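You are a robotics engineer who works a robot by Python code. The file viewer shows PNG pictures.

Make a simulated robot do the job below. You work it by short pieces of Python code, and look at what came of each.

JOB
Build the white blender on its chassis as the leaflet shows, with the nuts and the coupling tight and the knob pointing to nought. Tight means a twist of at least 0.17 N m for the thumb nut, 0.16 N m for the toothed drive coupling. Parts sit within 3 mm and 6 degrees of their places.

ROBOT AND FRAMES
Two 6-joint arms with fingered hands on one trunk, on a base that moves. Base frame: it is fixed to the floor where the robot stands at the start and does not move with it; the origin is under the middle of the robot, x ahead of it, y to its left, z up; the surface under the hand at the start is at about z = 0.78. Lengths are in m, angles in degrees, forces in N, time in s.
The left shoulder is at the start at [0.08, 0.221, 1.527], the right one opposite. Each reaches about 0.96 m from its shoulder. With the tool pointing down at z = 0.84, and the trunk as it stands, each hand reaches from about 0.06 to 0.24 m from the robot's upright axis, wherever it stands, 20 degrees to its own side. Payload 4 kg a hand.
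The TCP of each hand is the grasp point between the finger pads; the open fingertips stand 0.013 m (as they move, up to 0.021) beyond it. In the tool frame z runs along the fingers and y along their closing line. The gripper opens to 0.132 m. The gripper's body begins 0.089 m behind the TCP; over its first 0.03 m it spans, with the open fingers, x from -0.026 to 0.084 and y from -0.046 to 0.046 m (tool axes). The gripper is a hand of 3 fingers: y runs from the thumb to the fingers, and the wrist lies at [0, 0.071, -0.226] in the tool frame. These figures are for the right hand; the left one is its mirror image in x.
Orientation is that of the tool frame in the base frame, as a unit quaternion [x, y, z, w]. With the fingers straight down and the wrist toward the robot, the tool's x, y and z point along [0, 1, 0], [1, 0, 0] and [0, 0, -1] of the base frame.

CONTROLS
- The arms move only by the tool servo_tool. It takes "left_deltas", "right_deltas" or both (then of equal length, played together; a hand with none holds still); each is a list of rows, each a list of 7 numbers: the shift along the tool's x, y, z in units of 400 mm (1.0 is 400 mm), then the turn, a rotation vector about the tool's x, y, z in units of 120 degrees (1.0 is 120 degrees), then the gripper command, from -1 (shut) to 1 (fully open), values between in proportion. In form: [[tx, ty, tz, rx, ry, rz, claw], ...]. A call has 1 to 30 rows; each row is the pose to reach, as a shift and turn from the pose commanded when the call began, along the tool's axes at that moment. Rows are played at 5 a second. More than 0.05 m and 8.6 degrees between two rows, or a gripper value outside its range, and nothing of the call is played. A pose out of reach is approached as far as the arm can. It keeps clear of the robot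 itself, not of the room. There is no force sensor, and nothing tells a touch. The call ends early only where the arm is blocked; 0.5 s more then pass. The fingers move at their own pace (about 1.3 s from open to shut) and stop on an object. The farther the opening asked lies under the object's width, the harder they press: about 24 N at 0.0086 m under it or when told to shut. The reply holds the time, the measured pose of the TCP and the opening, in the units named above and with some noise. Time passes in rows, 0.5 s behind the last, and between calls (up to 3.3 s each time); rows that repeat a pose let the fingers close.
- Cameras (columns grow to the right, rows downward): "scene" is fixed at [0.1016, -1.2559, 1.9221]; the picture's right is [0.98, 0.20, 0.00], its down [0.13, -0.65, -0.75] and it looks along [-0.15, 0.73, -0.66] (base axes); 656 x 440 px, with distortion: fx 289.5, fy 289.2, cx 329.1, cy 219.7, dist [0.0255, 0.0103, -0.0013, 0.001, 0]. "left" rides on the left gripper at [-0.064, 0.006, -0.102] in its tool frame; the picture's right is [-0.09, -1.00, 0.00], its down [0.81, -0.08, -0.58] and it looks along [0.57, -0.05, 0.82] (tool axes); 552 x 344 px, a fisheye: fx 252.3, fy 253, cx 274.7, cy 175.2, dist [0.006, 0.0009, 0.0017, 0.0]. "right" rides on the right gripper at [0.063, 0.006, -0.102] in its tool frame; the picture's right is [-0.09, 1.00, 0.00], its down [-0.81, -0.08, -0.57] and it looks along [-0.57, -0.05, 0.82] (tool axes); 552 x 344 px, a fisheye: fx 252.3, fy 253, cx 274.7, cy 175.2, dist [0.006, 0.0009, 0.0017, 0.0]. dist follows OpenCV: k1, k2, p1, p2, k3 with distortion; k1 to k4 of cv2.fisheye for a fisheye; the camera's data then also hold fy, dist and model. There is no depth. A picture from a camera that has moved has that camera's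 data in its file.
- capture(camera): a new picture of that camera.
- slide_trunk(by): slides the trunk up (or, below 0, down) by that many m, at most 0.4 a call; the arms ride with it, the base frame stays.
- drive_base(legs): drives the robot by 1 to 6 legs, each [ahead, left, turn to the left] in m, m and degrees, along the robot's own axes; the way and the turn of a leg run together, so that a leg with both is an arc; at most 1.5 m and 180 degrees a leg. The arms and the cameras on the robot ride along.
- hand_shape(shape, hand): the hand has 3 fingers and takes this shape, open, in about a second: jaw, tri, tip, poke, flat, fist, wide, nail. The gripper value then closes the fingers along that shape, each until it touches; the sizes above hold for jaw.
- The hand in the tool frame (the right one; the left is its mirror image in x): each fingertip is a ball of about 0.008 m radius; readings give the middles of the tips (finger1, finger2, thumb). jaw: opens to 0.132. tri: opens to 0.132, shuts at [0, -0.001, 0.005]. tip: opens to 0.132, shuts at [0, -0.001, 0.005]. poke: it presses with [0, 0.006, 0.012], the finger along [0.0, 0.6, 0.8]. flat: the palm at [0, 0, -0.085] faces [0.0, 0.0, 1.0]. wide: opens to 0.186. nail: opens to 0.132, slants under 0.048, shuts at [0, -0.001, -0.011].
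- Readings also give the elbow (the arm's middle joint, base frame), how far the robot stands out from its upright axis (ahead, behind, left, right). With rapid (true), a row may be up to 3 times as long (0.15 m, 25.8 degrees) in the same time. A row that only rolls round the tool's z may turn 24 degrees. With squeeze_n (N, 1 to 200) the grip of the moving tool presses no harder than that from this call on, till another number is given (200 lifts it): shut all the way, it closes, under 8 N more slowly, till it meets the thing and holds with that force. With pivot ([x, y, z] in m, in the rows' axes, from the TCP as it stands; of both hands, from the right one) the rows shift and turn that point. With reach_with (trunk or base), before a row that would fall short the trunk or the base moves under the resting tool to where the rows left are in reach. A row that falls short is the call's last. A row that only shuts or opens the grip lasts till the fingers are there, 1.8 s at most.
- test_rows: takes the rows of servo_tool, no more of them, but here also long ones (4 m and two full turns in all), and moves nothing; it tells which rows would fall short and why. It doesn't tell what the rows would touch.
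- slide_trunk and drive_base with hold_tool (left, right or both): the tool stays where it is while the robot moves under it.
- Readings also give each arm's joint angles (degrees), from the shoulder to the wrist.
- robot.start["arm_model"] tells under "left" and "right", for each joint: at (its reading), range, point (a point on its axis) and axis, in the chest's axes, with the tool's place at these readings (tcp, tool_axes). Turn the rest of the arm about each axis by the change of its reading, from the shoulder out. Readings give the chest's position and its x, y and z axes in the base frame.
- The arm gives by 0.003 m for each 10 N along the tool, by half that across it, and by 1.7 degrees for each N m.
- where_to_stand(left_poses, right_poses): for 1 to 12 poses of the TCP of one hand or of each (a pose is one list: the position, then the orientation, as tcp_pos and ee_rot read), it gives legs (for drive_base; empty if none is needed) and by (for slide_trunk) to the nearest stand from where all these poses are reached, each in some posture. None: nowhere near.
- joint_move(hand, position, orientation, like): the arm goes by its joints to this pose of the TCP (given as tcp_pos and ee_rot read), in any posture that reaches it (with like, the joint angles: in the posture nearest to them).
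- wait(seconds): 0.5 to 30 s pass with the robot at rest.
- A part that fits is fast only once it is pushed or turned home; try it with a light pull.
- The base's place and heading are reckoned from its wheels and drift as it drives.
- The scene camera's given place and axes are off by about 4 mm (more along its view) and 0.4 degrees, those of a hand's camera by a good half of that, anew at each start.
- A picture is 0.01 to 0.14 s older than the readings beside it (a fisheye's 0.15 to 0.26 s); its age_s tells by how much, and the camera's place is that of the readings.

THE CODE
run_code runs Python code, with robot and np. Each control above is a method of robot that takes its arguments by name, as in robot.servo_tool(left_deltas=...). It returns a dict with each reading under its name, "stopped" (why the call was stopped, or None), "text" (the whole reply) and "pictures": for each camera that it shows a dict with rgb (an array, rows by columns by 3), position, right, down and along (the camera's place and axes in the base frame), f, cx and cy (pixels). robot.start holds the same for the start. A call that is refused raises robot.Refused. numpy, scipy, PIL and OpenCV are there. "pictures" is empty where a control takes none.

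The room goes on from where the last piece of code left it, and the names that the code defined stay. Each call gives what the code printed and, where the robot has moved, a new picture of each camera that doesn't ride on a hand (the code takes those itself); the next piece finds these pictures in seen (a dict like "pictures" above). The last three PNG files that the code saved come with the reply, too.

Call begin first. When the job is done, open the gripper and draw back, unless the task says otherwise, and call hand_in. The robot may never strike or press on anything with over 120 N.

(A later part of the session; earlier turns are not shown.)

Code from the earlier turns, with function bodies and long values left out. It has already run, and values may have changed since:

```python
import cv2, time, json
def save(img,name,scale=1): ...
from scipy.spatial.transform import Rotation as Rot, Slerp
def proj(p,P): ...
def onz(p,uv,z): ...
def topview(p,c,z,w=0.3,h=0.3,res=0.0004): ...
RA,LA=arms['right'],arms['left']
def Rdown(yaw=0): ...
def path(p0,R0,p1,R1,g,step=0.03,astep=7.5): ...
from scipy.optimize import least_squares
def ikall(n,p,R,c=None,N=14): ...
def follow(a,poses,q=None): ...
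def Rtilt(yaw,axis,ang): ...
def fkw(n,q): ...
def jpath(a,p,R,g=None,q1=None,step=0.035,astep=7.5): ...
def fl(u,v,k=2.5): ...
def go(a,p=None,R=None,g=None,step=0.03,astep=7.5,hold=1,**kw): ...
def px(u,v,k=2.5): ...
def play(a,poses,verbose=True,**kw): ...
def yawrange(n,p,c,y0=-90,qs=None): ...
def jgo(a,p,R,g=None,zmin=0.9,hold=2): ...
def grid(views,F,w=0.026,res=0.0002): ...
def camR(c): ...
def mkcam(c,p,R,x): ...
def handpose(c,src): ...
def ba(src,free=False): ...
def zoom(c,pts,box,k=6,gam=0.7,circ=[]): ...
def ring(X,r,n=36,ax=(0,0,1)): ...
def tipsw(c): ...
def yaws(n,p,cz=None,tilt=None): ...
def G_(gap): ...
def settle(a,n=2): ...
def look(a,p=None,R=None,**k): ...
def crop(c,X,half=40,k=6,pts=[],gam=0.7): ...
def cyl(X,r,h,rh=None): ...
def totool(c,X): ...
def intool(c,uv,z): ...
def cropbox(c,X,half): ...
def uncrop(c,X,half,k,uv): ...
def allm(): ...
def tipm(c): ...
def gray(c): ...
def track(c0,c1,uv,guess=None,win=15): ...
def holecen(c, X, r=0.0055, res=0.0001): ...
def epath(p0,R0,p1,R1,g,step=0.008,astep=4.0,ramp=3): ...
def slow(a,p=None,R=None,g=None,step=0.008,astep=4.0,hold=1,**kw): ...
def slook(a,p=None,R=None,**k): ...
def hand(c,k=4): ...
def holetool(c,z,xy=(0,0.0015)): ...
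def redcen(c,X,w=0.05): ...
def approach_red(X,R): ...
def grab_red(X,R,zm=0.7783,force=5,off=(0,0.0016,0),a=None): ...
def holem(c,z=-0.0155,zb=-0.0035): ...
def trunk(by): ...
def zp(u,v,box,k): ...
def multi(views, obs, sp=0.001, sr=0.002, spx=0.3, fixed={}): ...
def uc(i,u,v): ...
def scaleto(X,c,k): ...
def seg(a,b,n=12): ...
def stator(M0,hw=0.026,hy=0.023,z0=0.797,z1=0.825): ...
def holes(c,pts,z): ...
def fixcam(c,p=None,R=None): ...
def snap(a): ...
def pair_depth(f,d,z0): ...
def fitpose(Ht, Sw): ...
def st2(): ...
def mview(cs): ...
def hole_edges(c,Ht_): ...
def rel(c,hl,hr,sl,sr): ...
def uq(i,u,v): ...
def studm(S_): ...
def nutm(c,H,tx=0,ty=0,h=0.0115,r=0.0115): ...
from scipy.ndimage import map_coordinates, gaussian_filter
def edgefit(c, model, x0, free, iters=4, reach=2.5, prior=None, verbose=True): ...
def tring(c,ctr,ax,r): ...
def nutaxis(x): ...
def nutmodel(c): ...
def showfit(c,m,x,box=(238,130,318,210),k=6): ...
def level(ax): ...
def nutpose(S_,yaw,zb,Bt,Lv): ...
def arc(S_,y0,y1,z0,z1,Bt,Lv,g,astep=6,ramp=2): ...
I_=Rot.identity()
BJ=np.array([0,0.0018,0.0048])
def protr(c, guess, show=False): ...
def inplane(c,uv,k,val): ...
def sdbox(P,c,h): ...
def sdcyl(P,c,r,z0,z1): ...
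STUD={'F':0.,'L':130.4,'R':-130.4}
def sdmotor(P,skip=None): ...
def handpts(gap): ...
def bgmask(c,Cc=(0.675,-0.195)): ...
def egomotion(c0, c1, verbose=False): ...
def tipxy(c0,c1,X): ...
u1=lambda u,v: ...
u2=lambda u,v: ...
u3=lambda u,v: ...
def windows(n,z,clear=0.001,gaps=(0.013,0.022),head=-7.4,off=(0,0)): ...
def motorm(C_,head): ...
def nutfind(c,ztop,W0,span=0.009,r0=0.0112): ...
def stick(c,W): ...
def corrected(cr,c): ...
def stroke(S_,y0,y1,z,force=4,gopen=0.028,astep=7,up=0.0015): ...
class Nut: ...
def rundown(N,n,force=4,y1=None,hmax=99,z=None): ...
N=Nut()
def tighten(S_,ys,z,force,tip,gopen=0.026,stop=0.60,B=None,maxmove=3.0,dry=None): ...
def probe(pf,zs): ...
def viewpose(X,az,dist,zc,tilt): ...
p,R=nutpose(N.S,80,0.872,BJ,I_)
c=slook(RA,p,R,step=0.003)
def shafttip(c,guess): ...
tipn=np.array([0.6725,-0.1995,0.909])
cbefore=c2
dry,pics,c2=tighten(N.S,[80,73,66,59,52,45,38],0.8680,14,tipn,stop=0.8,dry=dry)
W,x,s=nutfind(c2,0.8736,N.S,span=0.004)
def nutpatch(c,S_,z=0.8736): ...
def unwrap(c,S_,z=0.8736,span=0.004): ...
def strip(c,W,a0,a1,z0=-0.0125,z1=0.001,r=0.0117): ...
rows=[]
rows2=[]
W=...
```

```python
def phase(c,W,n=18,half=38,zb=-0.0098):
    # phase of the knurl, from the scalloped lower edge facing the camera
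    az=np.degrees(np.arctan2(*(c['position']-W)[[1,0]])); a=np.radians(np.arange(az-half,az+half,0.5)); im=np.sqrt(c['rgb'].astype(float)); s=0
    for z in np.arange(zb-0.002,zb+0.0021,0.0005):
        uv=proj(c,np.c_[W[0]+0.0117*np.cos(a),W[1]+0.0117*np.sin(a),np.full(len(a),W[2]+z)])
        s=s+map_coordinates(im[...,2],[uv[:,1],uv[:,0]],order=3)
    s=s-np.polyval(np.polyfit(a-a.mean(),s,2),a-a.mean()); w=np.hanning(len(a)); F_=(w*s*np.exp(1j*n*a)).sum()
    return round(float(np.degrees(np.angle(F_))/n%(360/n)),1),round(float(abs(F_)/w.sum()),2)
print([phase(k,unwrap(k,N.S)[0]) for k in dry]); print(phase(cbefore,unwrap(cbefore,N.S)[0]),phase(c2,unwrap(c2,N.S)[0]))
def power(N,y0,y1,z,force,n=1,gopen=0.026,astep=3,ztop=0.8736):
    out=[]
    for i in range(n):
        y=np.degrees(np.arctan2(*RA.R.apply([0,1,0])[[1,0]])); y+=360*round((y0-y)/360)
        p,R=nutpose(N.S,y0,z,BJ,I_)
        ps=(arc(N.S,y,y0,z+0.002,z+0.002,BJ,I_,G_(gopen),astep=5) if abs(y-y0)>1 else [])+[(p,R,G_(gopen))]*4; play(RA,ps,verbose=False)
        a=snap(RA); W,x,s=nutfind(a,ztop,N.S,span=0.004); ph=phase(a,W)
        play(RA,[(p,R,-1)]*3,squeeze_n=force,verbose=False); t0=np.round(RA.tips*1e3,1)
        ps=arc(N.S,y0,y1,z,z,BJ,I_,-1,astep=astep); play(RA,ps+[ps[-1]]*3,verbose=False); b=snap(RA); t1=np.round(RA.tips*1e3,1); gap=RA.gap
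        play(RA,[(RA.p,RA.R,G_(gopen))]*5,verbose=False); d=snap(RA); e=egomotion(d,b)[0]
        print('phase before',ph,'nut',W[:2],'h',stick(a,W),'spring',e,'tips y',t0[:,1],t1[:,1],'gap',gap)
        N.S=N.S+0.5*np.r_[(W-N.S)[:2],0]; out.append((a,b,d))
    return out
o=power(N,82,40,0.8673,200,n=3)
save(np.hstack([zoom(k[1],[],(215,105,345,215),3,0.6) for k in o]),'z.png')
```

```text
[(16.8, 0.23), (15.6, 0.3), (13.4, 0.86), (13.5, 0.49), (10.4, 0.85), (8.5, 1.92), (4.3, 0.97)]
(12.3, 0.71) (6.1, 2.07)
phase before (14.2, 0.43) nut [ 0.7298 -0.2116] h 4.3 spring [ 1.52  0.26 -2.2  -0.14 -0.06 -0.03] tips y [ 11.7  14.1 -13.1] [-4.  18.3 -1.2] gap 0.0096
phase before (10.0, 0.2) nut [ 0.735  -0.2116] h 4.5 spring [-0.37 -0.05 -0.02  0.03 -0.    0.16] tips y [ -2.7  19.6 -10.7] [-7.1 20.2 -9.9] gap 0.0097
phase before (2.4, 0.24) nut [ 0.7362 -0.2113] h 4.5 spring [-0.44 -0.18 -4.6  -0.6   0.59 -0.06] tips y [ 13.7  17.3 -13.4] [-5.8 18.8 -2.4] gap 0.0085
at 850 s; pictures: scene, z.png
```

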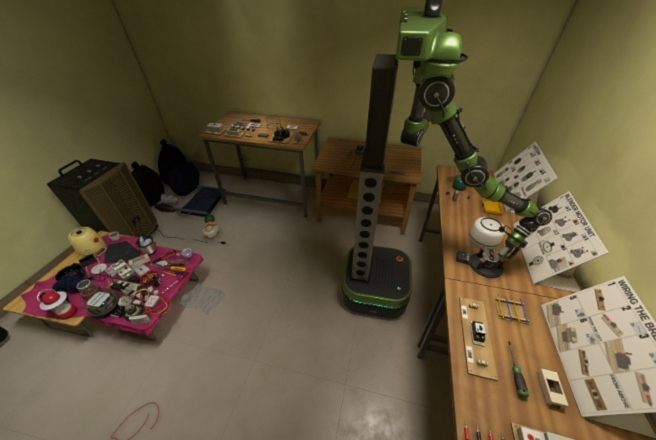

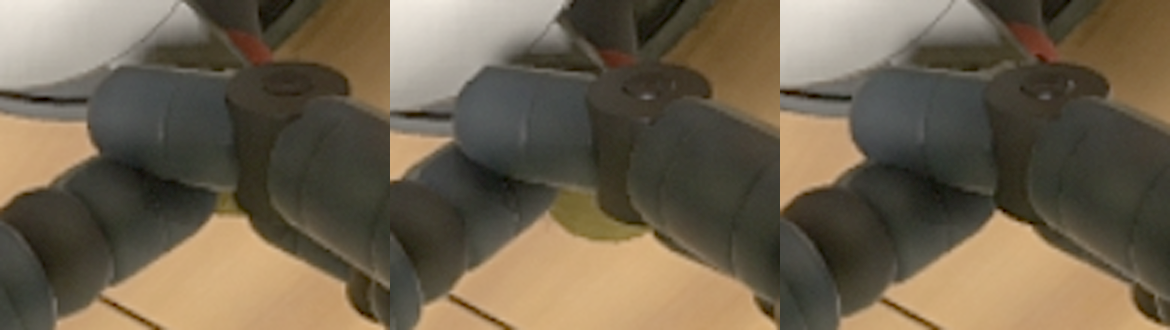

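```python
slow(RA,RA.p+[0,0,0.05],step=0.006)
go(RA,[0.70,-0.2,0.945],Rdown(88),g=G_(0.1))
v1=look(RA,[0.71,-0.2,0.94],Rdown(88))
def platemodel(c):
    def m(x):
        # x: centre x,y (mm), heading (deg), plate z (mm)
        Rz=Rot.from_euler('z',x[2],degrees=True); W=lambda P:Rz.apply(P)+[x[0]/1e3,x[1]/1e3,x[3]/1e3]; out=[]
        a=np.linspace(-180,180,90,endpoint=False); mk=np.ones(90,bool)
        for s in list(STUD.values()): mk&=np.abs((a-s+180)%360-180)>19
        for s in (90,-90): mk&=np.abs(a-s)>24
        out.append((W(0.035*np.c_[np.cos(np.radians(a)),np.sin(np.radians(a)),0*a]),mk))
        for n,s in STUD.items():
            Ra=Rot.from_euler('z',s,degrees=True); hi=0.041 if n in NUTS_ON else 0.062
            for sg in (-1,1):
                P=np.c_[np.linspace(0.0355,hi,10),np.full(10,sg*0.009),np.zeros(10)]; k=np.ones(10,bool); k[[0,-1]]=False; out.append((W(Ra.apply(P)),k))
            if n not in NUTS_ON:
                P=np.c_[np.full(8,0.0638),np.linspace(-0.008,0.008,8),np.zeros(8)]; k=np.ones(8,bool); k[[0,-1]]=False; out.append((W(Ra.apply(P)),k))
        return out
    return m
NUTS_ON=['F']
save(zoom(v1,motorm((0.68,-0.2),-10),(130,0,420,240),3.5,0.7),'z.png')
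```

```text
right t=852.8 pos=[ 0.7347 -0.2096  0.9207] err(mm)=[ 3.8  3.1 -1.4] roterr=[-0.2 -0.1  0.1] gap=0.0262 q=[5.0, 24.3, 0.0, 54.3, -28.4, -107.0, -46.2]
right t=854.6 pos=[ 0.7044 -0.1986  0.945 ] err(mm)=[4.4 1.4 0. ] roterr=[-0.1  0.1  0.3] gap=0.1017 q=[1.1, 8.4, 0.0, 80.7, -40.1, -90.1, -88.8]
right t=855.6 pos=[ 0.7145 -0.1984  0.9408] err(mm)=[4.5 1.6 0.8] roterr=[ 0.   0.3 -0.1] gap=0.1017 q=[1.1, 10.1, 0.0, 77.9, -40.1, -89.2, -87.9]
at 856 s; pictures: scene, z.png
```

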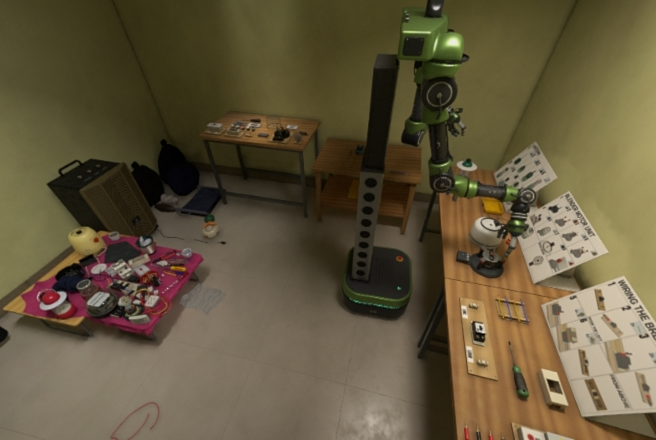

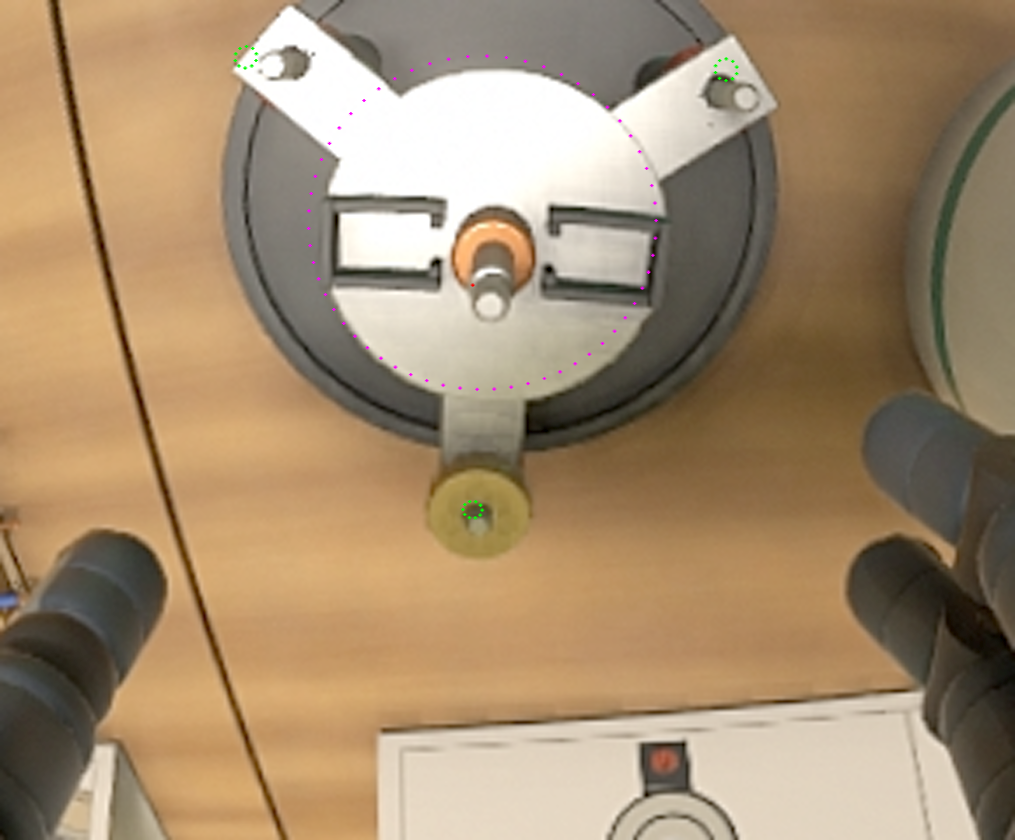

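```python
bx=(130,0)
pts={'R':onz(v1,zp(272,66,bx,3.5),0.878),'L':onz(v1,zp(745,97,bx,3.5),0.878),'F':onz(v1,zp(478,527,bx,3.5),0.878)}
def studw(CH,n,z=0.878): a=np.radians(CH[2]+STUD[n]); return np.array([CH[0]/1e3+0.055*np.cos(a),CH[1]/1e3+0.055*np.sin(a),z])
s=least_squares(lambda x:np.concatenate([(studw(x,n)-pts[n])[:2]*1e3 for n in pts]),[680,-200,-10.]); print(s.x,s.fun)
CH=edgefit(v1,platemodel(v1),[*s.x,860.5],[0,1,2,3])
save(zoom(v1,[(P[mk],(0,255,0)) for P,mk in platemodel(v1)(CH)],(170,0,380,180),4,0.7),'z.png')
N.S=studw(CH,'F'); print(N.S)
p,R=nutpose(N.S,80,0.89,BJ,I_); go(RA,p,R,g=G_(0.03))
p,R=nutpose(N.S,80,0.872,BJ,I_); c=slook(RA,p,R,step=0.004); W,x,s=nutfind(c,0.8736,N.S,span=0.004); print(W,x); N.S=(N.S+W)/2
def steps(N,ys,z,gclose,force=200,gopen=0.027,ztop=0.8736):
    def at(y,g,n=3):
        p,R=nutpose(N.S,y,z,BJ,I_); ps=epath(RA.p,RA.R,p,R,g,0.003,3.0,2); play(RA,ps+[ps[-1]]*n,verbose=False); return snap(RA)
    y=np.degrees(np.arctan2(*RA.R.apply([0,1,0])[[1,0]])); y+=360*round((ys[0]-y)/360)
    if abs(y-ys[0])>1: play(RA,arc(N.S,y,ys[0],z+0.002,z+0.002,BJ,I_,G_(gopen),astep=5),verbose=False)
    a=at(ys[0],G_(gopen)); W,x,s=nutfind(a,ztop,N.S,span=0.004); print('nut in tool',x[:2],'h',stick(a,W))
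    play(RA,[(RA.p,RA.R,G_(gclose))]*3,squeeze_n=force,verbose=False); pics=[]
    for y in ys:
        c=at(y,G_(gclose)); pics.append(c); print(y,'err',np.round((RA.mp-RA.p)*1e3,1),'gap',RA.gap,'tips',np.round(RA.tips*1e3,1).tolist())
        if RA.tips[:2,1].min()<0.008 or RA.tips[2,1]>-0.011: break
    play(RA,[(RA.p,RA.R,G_(gopen))]*5,verbose=False); d=snap(RA); print('spring',egomotion(d,c)[0])
    return a,pics,d
a,pics,d=steps(N,[80,73,66,59,52,45,38],0.8675,0.009)
save(np.vstack([np.hstack([zoom(k,[],(225,105,335,205),3,0.6) for k in r_]) for r_ in np.array_split(np.array(([a]+pics+[d]*8)[:8],dtype=object),2)]),'z2.png')
```

```text
[ 684.1227 -197.479   -11.8628] [ 0.1185 -0.486   0.4402  0.2959 -0.5587  0.1901]
fit [ 683.38 -197.71  -11.93  859.92] rms 0.4
[ 0.7372 -0.2091  0.878 ]
right t=856.7 pos=[ 0.7413 -0.2084  0.8963] err(mm)=[4.4 2.4 1.5] roterr=[0.  0.  0.1] gap=0.0388 q=[2.3, 18.6, 0.0, 58.3, -39.8, -84.9, -75.6]
right t=858.7 pos=[ 0.7414 -0.2094  0.8778] err(mm)=[4.5 1.4 1. ] roterr=[-0.1  0.   0.1] gap=0.03 q=[2.4, 20.2, 0.0, 52.6, -40.1, -81.6, -73.1]
[ 0.7376 -0.2087  0.8736] [-0.389   2.2247  3.2    10.7719]
nut in tool [-1.3966  2.0625] h 4.3
80 err [ 4.2  0.7 -0.9] gap 0.0137 tips [[12.2, 14.4, 4.8], [-11.8, 14.5, 4.6], [0.0, -15.0, 4.1]]
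73 err [ 4.1  0.5 -0.8] gap 0.0139 tips [[11.8, 12.6, 5.6], [-11.8, 14.5, 5.8], [0.8, -15.2, 3.6]]
66 err [ 4.2  0.5 -0.4] gap 0.0139 tips [[11.8, 12.6, 5.6], [-11.8, 14.5, 5.8], [0.0, -14.6, 3.7]]
59 err [ 5.5  0.9 -0.6] gap 0.0136 tips [[11.8, 11.5, 5.3], [-12.6, 15.5, 6.6], [-0.8, -14.9, 3.8]]
52 err [ 6.   1.2 -0.4] gap 0.0137 tips [[11.2, 11.2, 3.9], [-12.6, 15.5, 6.6], [-0.8, -14.9, 3.8]]
45 err [ 5.8  1.  -0.5] gap 0.0135 tips [[11.2, 11.2, 3.9], [-12.6, 15.5, 6.6], [-0.8, -14.9, 3.8]]
38 err [4.6 2.5 0.7] gap 0.0136 tips [[11.9, 10.3, 3.6], [-12.6, 15.5, 6.6], [-0.8, -14.9, 3.8]]
spring [-0.91  0.48 -0.89  0.01 -0.03  0.33]
at 874 s; pictures: scene, z.png, z2.png
```

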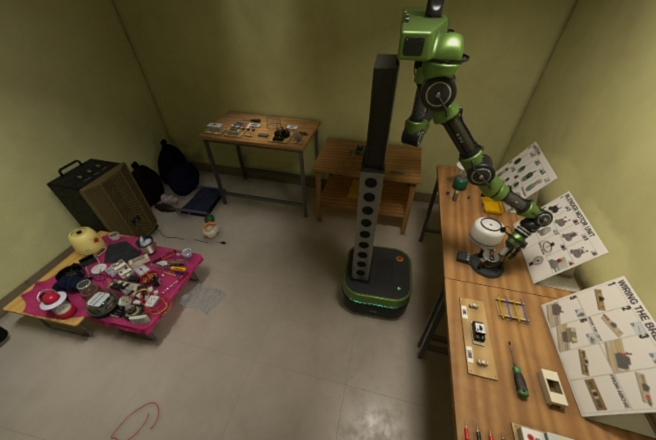

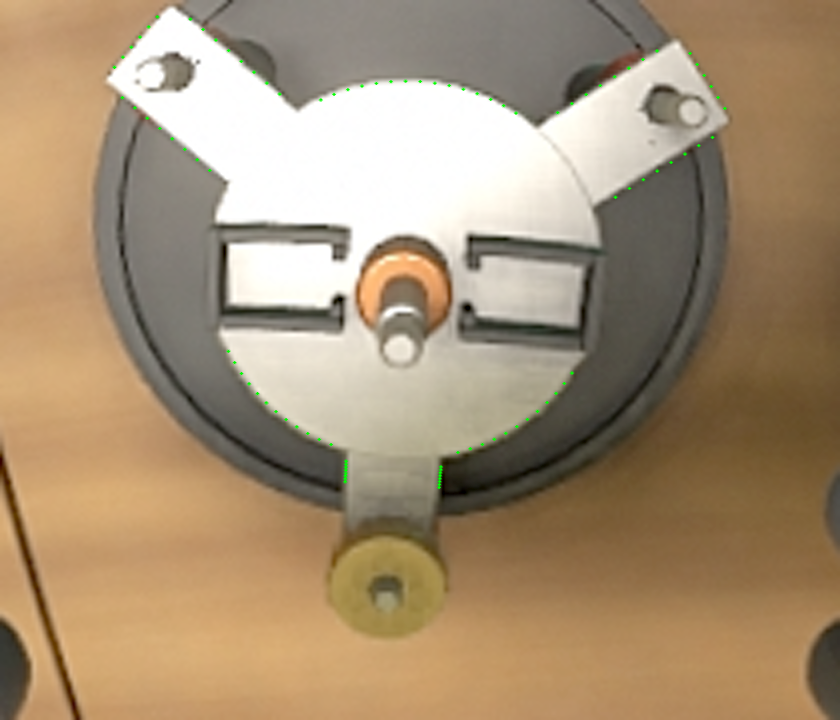

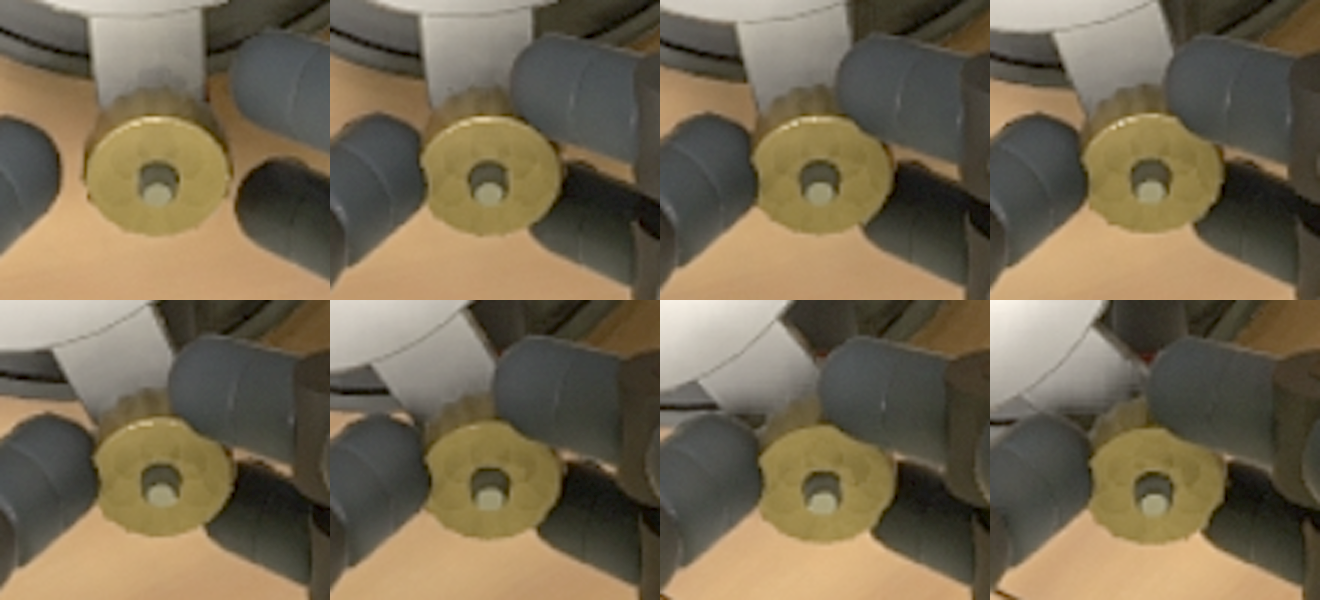

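```python
def strips(ks,S_,a0=100,a1=220,z=0.8736):
    out=[]
    for k in ks:
        W,az=unwrap(k,S_,z); im=strip(k,W,a0,a1,z0=-0.013,z1=-0.002).astype(float)
        out.append(im)
    return np.vstack(out)
s1=strips([a]+pics+[d],N.S)
a,pics,d=steps(N,[80,73,66,59,52,45,38],0.8668,0.006)
s2=strips([a]+pics+[d],N.S)
Hh=max(len(s1),len(s2)); pad=lambda s:np.vstack([s,np.zeros((Hh-len(s),)+s.shape[1:])])
save(np.hstack([pad(s1),pad(s2)]),'z.png',1.3)
```

```text
nut in tool [-1.8597  0.8504] h 4.3
80 err [ 4.2  0.8 -0.1] gap 0.0168 tips [[11.9, 10.2, 3.7], [-11.9, 13.7, 3.9], [-0.6, -14.8, 2.6]]
73 err [4.2 0.8 0.3] gap 0.0161 tips [[11.9, 10.2, 3.7], [-12.8, 14.8, 4.3], [-0.6, -14.8, 2.6]]
66 err [3.7 0.6 1. ] gap 0.0159 tips [[12.3, 8.9, 4.1], [-11.9, 16.7, 4.2], [0.5, -15.2, 1.9]]
59 err [4.  0.3 0.9] gap 0.016 tips [[11.6, 8.0, 2.9], [-11.9, 16.7, 4.2], [0.5, -15.2, 1.9]]
52 err [4.1 0.9 0.8] gap 0.016 tips [[12.0, 6.4, 2.8], [-11.9, 16.7, 4.2], [-0.1, -13.9, 1.5]]
spring [-0.89  0.04 -0.72  0.02  0.06  0.3 ]
at 889 s; pictures: scene, z.png
```

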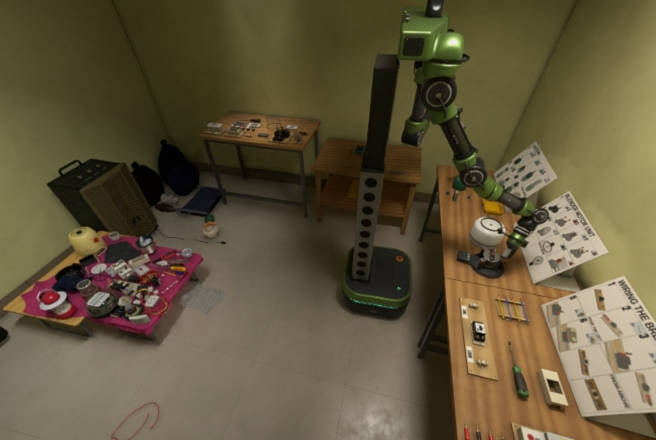

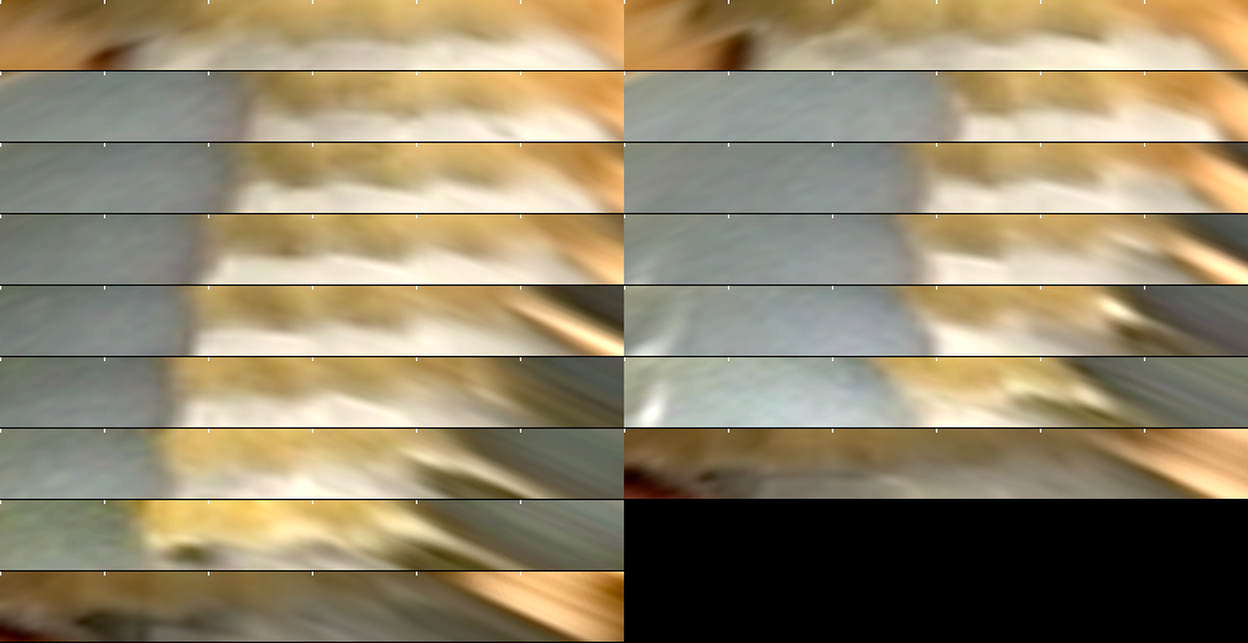

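```python
def curyaw(a,near):
    y=np.degrees(np.arctan2(*a.R.apply([0,1,0])[[1,0]])); return y+360*round((near-y)/360)
def steps(N,ys,z,gclose,B,force=200,gopen=0.028,ztop=0.8736):
    def at(y,g,n=3):
        p,R=nutpose(N.S,y,z,B,I_); ps=epath(RA.p,RA.R,p,R,g,0.003,3.0,2); play(RA,ps+[ps[-1]]*n,verbose=False); return snap(RA)
    y=curyaw(RA,ys[0])
    if abs(y-ys[0])>1: play(RA,arc(N.S,y,ys[0],z+0.002,z+0.002,BJ,I_,G_(gopen),astep=5),verbose=False)
    a=at(ys[0],G_(gopen)); W,x,s=nutfind(a,ztop,N.S,span=0.005); N.S=N.S+0.8*np.r_[(W-N.S)[:2],0]
    a=at(ys[0],G_(gopen)); W,x,s=nutfind(a,ztop,N.S,span=0.004); print('nut in tool',x[:2],'h',stick(a,W),N.S)
    play(RA,[(RA.p,RA.R,G_(gclose))]*3,squeeze_n=force,verbose=False); pics=[]
    for y in ys:
        c=at(y,G_(gclose)); pics.append(c); print(y,'err',np.round((RA.mp-RA.p)*1e3,1),'gap',RA.gap,'tips',np.round(RA.tips*1e3,1).tolist())
        if RA.tips[0,1]<0.008 or RA.tips[2,1]>-0.011: break
    play(RA,[(RA.p,RA.R,G_(gopen))]*5,verbose=False); d=snap(RA); print('spring',egomotion(d,c)[0])
    return a,pics,d
BO=np.array([0.004,0.0012,0.0048])
a,pics,d=steps(N,[80,73,66,59,52,45],0.8672,0.009,BO)
save(np.vstack([np.hstack([zoom(k,[],(225,95,335,195),3,0.6) for k in r_]) for r_ in np.array_split(np.array(([a]+pics+[d]*8)[:8],dtype=object),2)]),'z2.png')
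```

```text
nut in tool [2.6055 0.415 ] h 4.3 [ 0.7393 -0.2105  0.8758]
80 err [4.8 1.7 0. ] gap 0.0155 tips [[12.0, 15.0, 4.5], [-12.0, 12.2, 4.0], [0.3, -15.9, 3.2]]
73 err [5.  1.9 0.1] gap 0.0156 tips [[12.0, 15.0, 4.5], [-12.0, 12.2, 4.0], [-0.2, -14.3, 3.2]]
66 err [ 5.   2.1 -0.2] gap 0.0153 tips [[12.0, 15.0, 4.5], [-12.0, 12.2, 4.0], [-0.2, -14.3, 3.2]]
59 err [3.2 1.7 0.2] gap 0.0153 tips [[12.2, 14.2, 5.2], [-12.0, 12.2, 4.0], [-0.2, -14.3, 3.2]]
52 err [3.7 1.6 0.1] gap 0.0153 tips [[12.2, 14.2, 5.2], [-12.0, 12.2, 4.0], [-0.2, -14.3, 3.2]]
45 err [4.1 1.9 0.1] gap 0.0153 tips [[11.5, 13.7, 4.3], [-12.0, 12.2, 4.0], [-0.2, -14.3, 3.2]]
spring [-0.69  0.21 -0.39  0.01  0.05  0.44]
at 905 s; pictures: scene, z2.png
```

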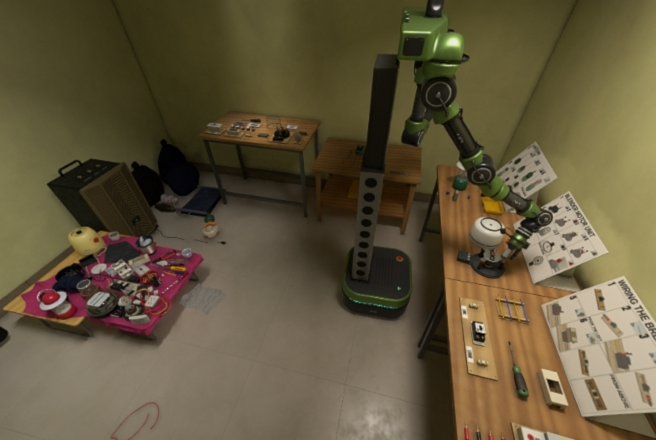

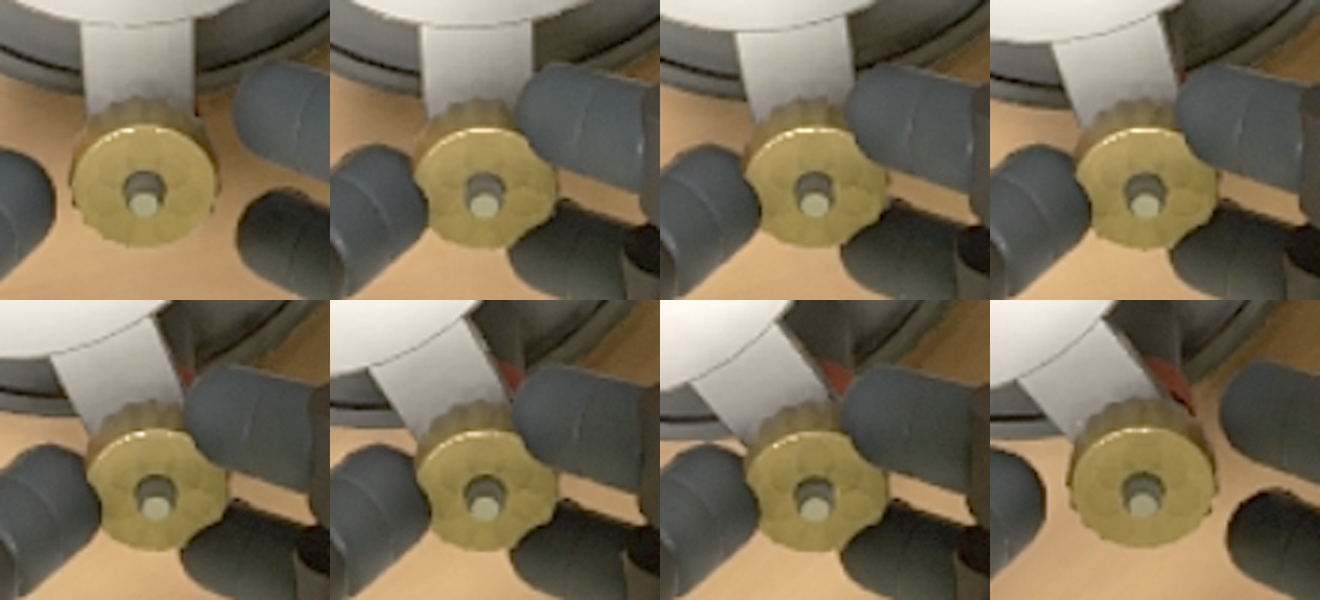

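```python
def kn(ks,box=(250,120,300,145),k=12):
    out=[]
    for c in ks:
        im=zoom(c,[],box,k,0.8).astype(float); lo,hi=np.percentile(im,[3,97]); im=np.clip((im-lo)/(hi-lo),0,1)*255; im[:6,::60]=255; out.append(im)
    return out
o=kn(pics,(252,124,298,142),10); save(np.hstack([np.vstack(o[:3]),np.vstack(o[3:6])]),'z.png')
```

```text
at 905 s; pictures: z.png
```

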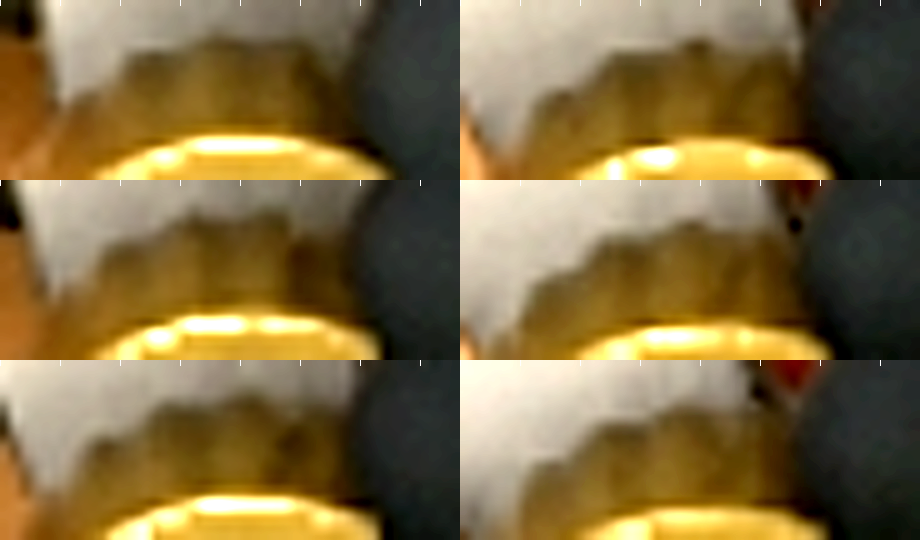

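```python
a,pics,d=steps(N,[82,74,66,58,50,42],0.8672,0.009,BO)
o=kn(pics,(252,124,298,142),10); save(np.hstack([np.vstack(o[:3]),np.vstack((o+o)[3:6])]),'z.png')
```

```text
nut in tool [3.2078 0.3078] h 4.5 [ 0.7404 -0.2116  0.8758]
82 err [ 4.9  0.5 -0.8] gap 0.0158 tips [[12.0, 16.1, 5.2], [-11.7, 9.6, 4.2], [-0.2, -15.3, 2.9]]
74 err [ 5.2  0.1 -0.6] gap 0.0157 tips [[12.0, 16.1, 5.2], [-11.7, 9.6, 4.2], [-0.2, -15.3, 2.9]]
66 err [ 5.7 -0.5 -0.8] gap 0.0154 tips [[12.0, 16.1, 5.2], [-11.4, 7.0, 2.2], [-0.2, -15.3, 2.9]]
58 err [ 3.5  0.5 -0.4] gap 0.0153 tips [[12.0, 16.1, 5.2], [-12.3, 8.6, 2.8], [-0.2, -15.3, 2.9]]
50 err [3.8 1.8 1. ] gap 0.0153 tips [[11.5, 14.7, 4.4], [-12.1, 9.8, 3.4], [-0.2, -15.3, 2.9]]
42 err [ 5.3  1.1 -0.3] gap 0.0152 tips [[11.5, 14.7, 4.4], [-11.6, 8.5, 2.8], [-0.2, -15.3, 2.9]]
spring [-0.01 -0.94 -0.4  -0.01  0.04  0.21]
at 922 s; pictures: scene, z.png
```

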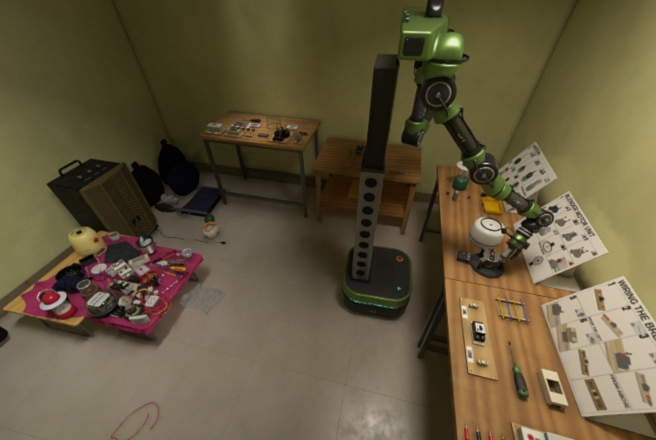

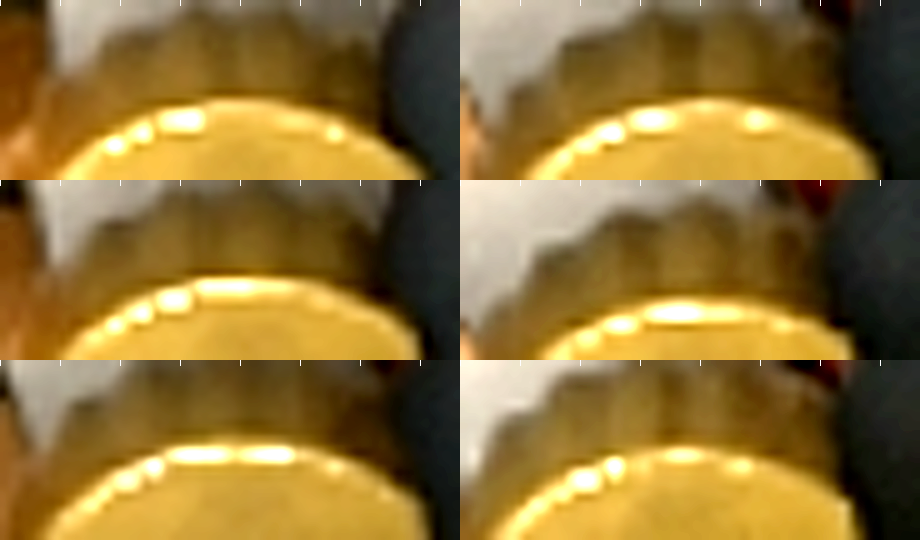

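```python
slow(RA,RA.p+[0,0,0.06],step=0.008)
go(RA,[0.66,-0.2,0.96],Rdown(100))
Rv=Rdown(165)*Rot.from_euler('y',-30,degrees=True)
for pos in ([0.58,-0.1,0.95],[0.60,-0.05,0.95]): print([np.round(q) for q in ikall('right',pos,Rv) if q[4]<0])
for yaw in (90,110,130): print(yaw,[np.round(q) for q in ikall('left',[0.56,0.25,0.88],Rdown(yaw)) if q[4]<0])
print(LA.p,LA.mp,LA.q)
```

```text
right t=924.2 pos=[ 0.7477 -0.2148  0.9324] err(mm)=[5.5 0.6 0.4] roterr=[-0.3 -0.1 -0.1] gap=0.0287 q=[5.0, 26.1, 0.0, 53.2, -29.5, -106.7, -48.3]
right t=927.2 pos=[ 0.6648 -0.2001  0.9599] err(mm)=[ 4.8 -0.1 -0.1] roterr=[-0.3 -0.3  0.2] gap=0.0287 q=[1.2, -0.5, 0.0, 93.7, -39.6, -85.0, -100.4]
[]
[array([   4.,  -22.,  106.,   23.,  -40., -170.])]
90 [array([  0., -12.,  91.,  41., -82.,  83.])]
110 [array([ -1., -15.,  94.,  40., -68.,  99.])]
130 [array([ -3., -18.,  96.,  35., -54., 118.])]
[0.5578 0.5479 1.1225] [0.5592 0.5497 1.1213] [66.6, -10.0, 0.0, 119.1, 70.6, -105.4, 76.0]
at 927 s; pictures: scene
```

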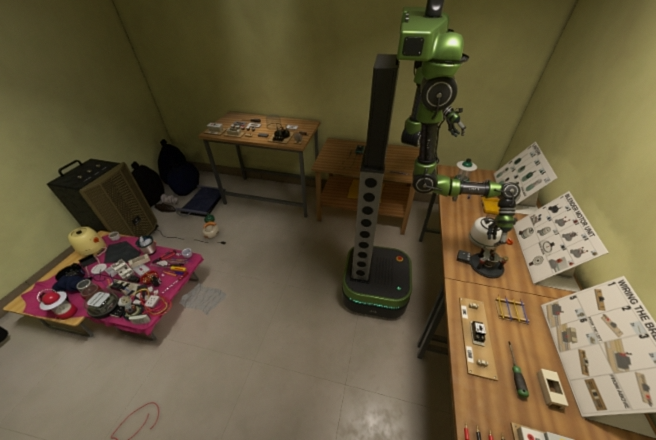

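```python
ps=jpath(LA,[0.53,0.36,1.0],Rtilt(110,'y',-15))
if ps and follow(LA,ps)[0]=='ok':
    play(LA,ps); go(LA,[0.56,0.22,0.88],Rdown(90),hold=2)
for yaw in (130,150,165):
  for tilt in (40,55,70):
    Rv=Rdown(yaw)*Rot.from_euler('y',-tilt,degrees=True)
    print(yaw,tilt,[np.round(q) for q in ikall('right',[0.60,-0.1,0.98],Rv,N=8) if q[4]<0])
```

```text
jpath 8 q1 [ 31. -27. 120.  47. -90.  75.] min [0.53 0.36 1.  ] max [0.5698 0.5479 1.1225]
MSG ["left hand out of reach, approached as far as the arm can: row 8 (row 8: the arm would meet the robot's body; short by 0.01 m and 2.0 degrees)"]
STOPPED None
left t=929.5 pos=[0.5383 0.3676 1.0039] err(mm)=[8.3 7.6 3.9] roterr=[-0.9 -0.9  0.9] gap=0.0273 q=[32.7, -25.8, 0.0, 120.1, 48.1, -91.0, 75.1]
left t=931.9 pos=[0.5596 0.2207 0.8795] err(mm)=[-0.4  0.7 -0.5] roterr=[0.1 0.1 0.1] gap=0.0273 q=[-5.6, -11.9, 0.0, 91.4, 40.8, -78.4, 87.4]
130 40 [array([   5.,  -31.,  113.,  -13.,  -29., -111.])]
130 55 [array([  16.,  -32.,  106.,   42.,  -13., -160.])]
130 70 [array([ 26., -30.,  95., 110., -24., 138.])]
150 40 []
150 55 [array([ 30., -25., 102.,  66., -43., 165.])]
150 70 [array([ 38., -21.,  90.,  87., -53., 151.])]
165 40 [array([ 24., -20., 106.,  47., -53., 168.])]
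165 55 [array([ 33., -17.,  96.,  66., -60., 158.])]
165 70 [array([ 38., -13.,  84.,  81., -68., 152.])]
at 932 s; pictures: scene
```

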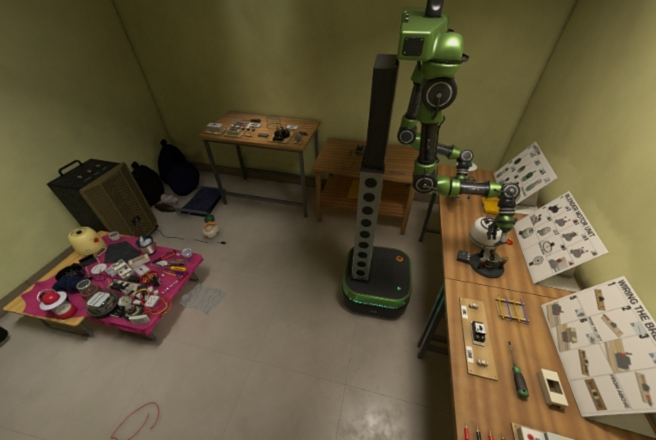

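```python
go(LA,[0.66,0.22,0.85],Rdown(70),hold=2)
best=None
for pos in ([0.58,-0.06,0.97],[0.60,-0.05,0.98],[0.58,-0.02,0.97]):
  for yaw in (160,155,150):
    for tilt in (25,20,15):
        Rv=Rdown(yaw)*Rot.from_euler('y',-tilt,degrees=True); f=follow(RA,path(RA.p,RA.R,pos,Rv,1))
        if f[0]=='ok' and f[2][1]>-22 and f[1]>3 and best is None: best=(pos,Rv); print(pos,yaw,tilt,f)
if best:
    c=look(RA,*best,g=1.0); 
    pts=[(LA.p+LA.R.apply([[x,0,z] for x in np.arange(-0.06,0.061,0.02) for z in (0,-0.09,-0.13,-0.17,-0.21)]),(255,0,0))]
    save(zoom(c,pts,(150,150,400,344),4.5,0.6),'z.png')
```

```text
left t=933.1 pos=[0.6591 0.2213 0.8501] err(mm)=[-0.9  1.3  0.1] roterr=[ 0.2 -0.   0.2] gap=0.0273 q=[-4.6, 9.3, 0.0, 63.0, 38.3, -85.9, 67.1]
[0.6, -0.05, 0.98] 160 15 ('ok', np.float64(31.2), array([ -10.,  -21.,  114.,  -11.,  -52., -141.]))
right t=935.6 pos=[ 0.6043 -0.0503  0.9785] err(mm)=[ 4.3 -0.3 -1.5] roterr=[-0.1 -0.2  0.2] gap=0.1313 q=[-9.5, -20.3, 0.0, 113.6, -10.9, -52.0, -141.5]
at 936 s; pictures: scene, z.png
```

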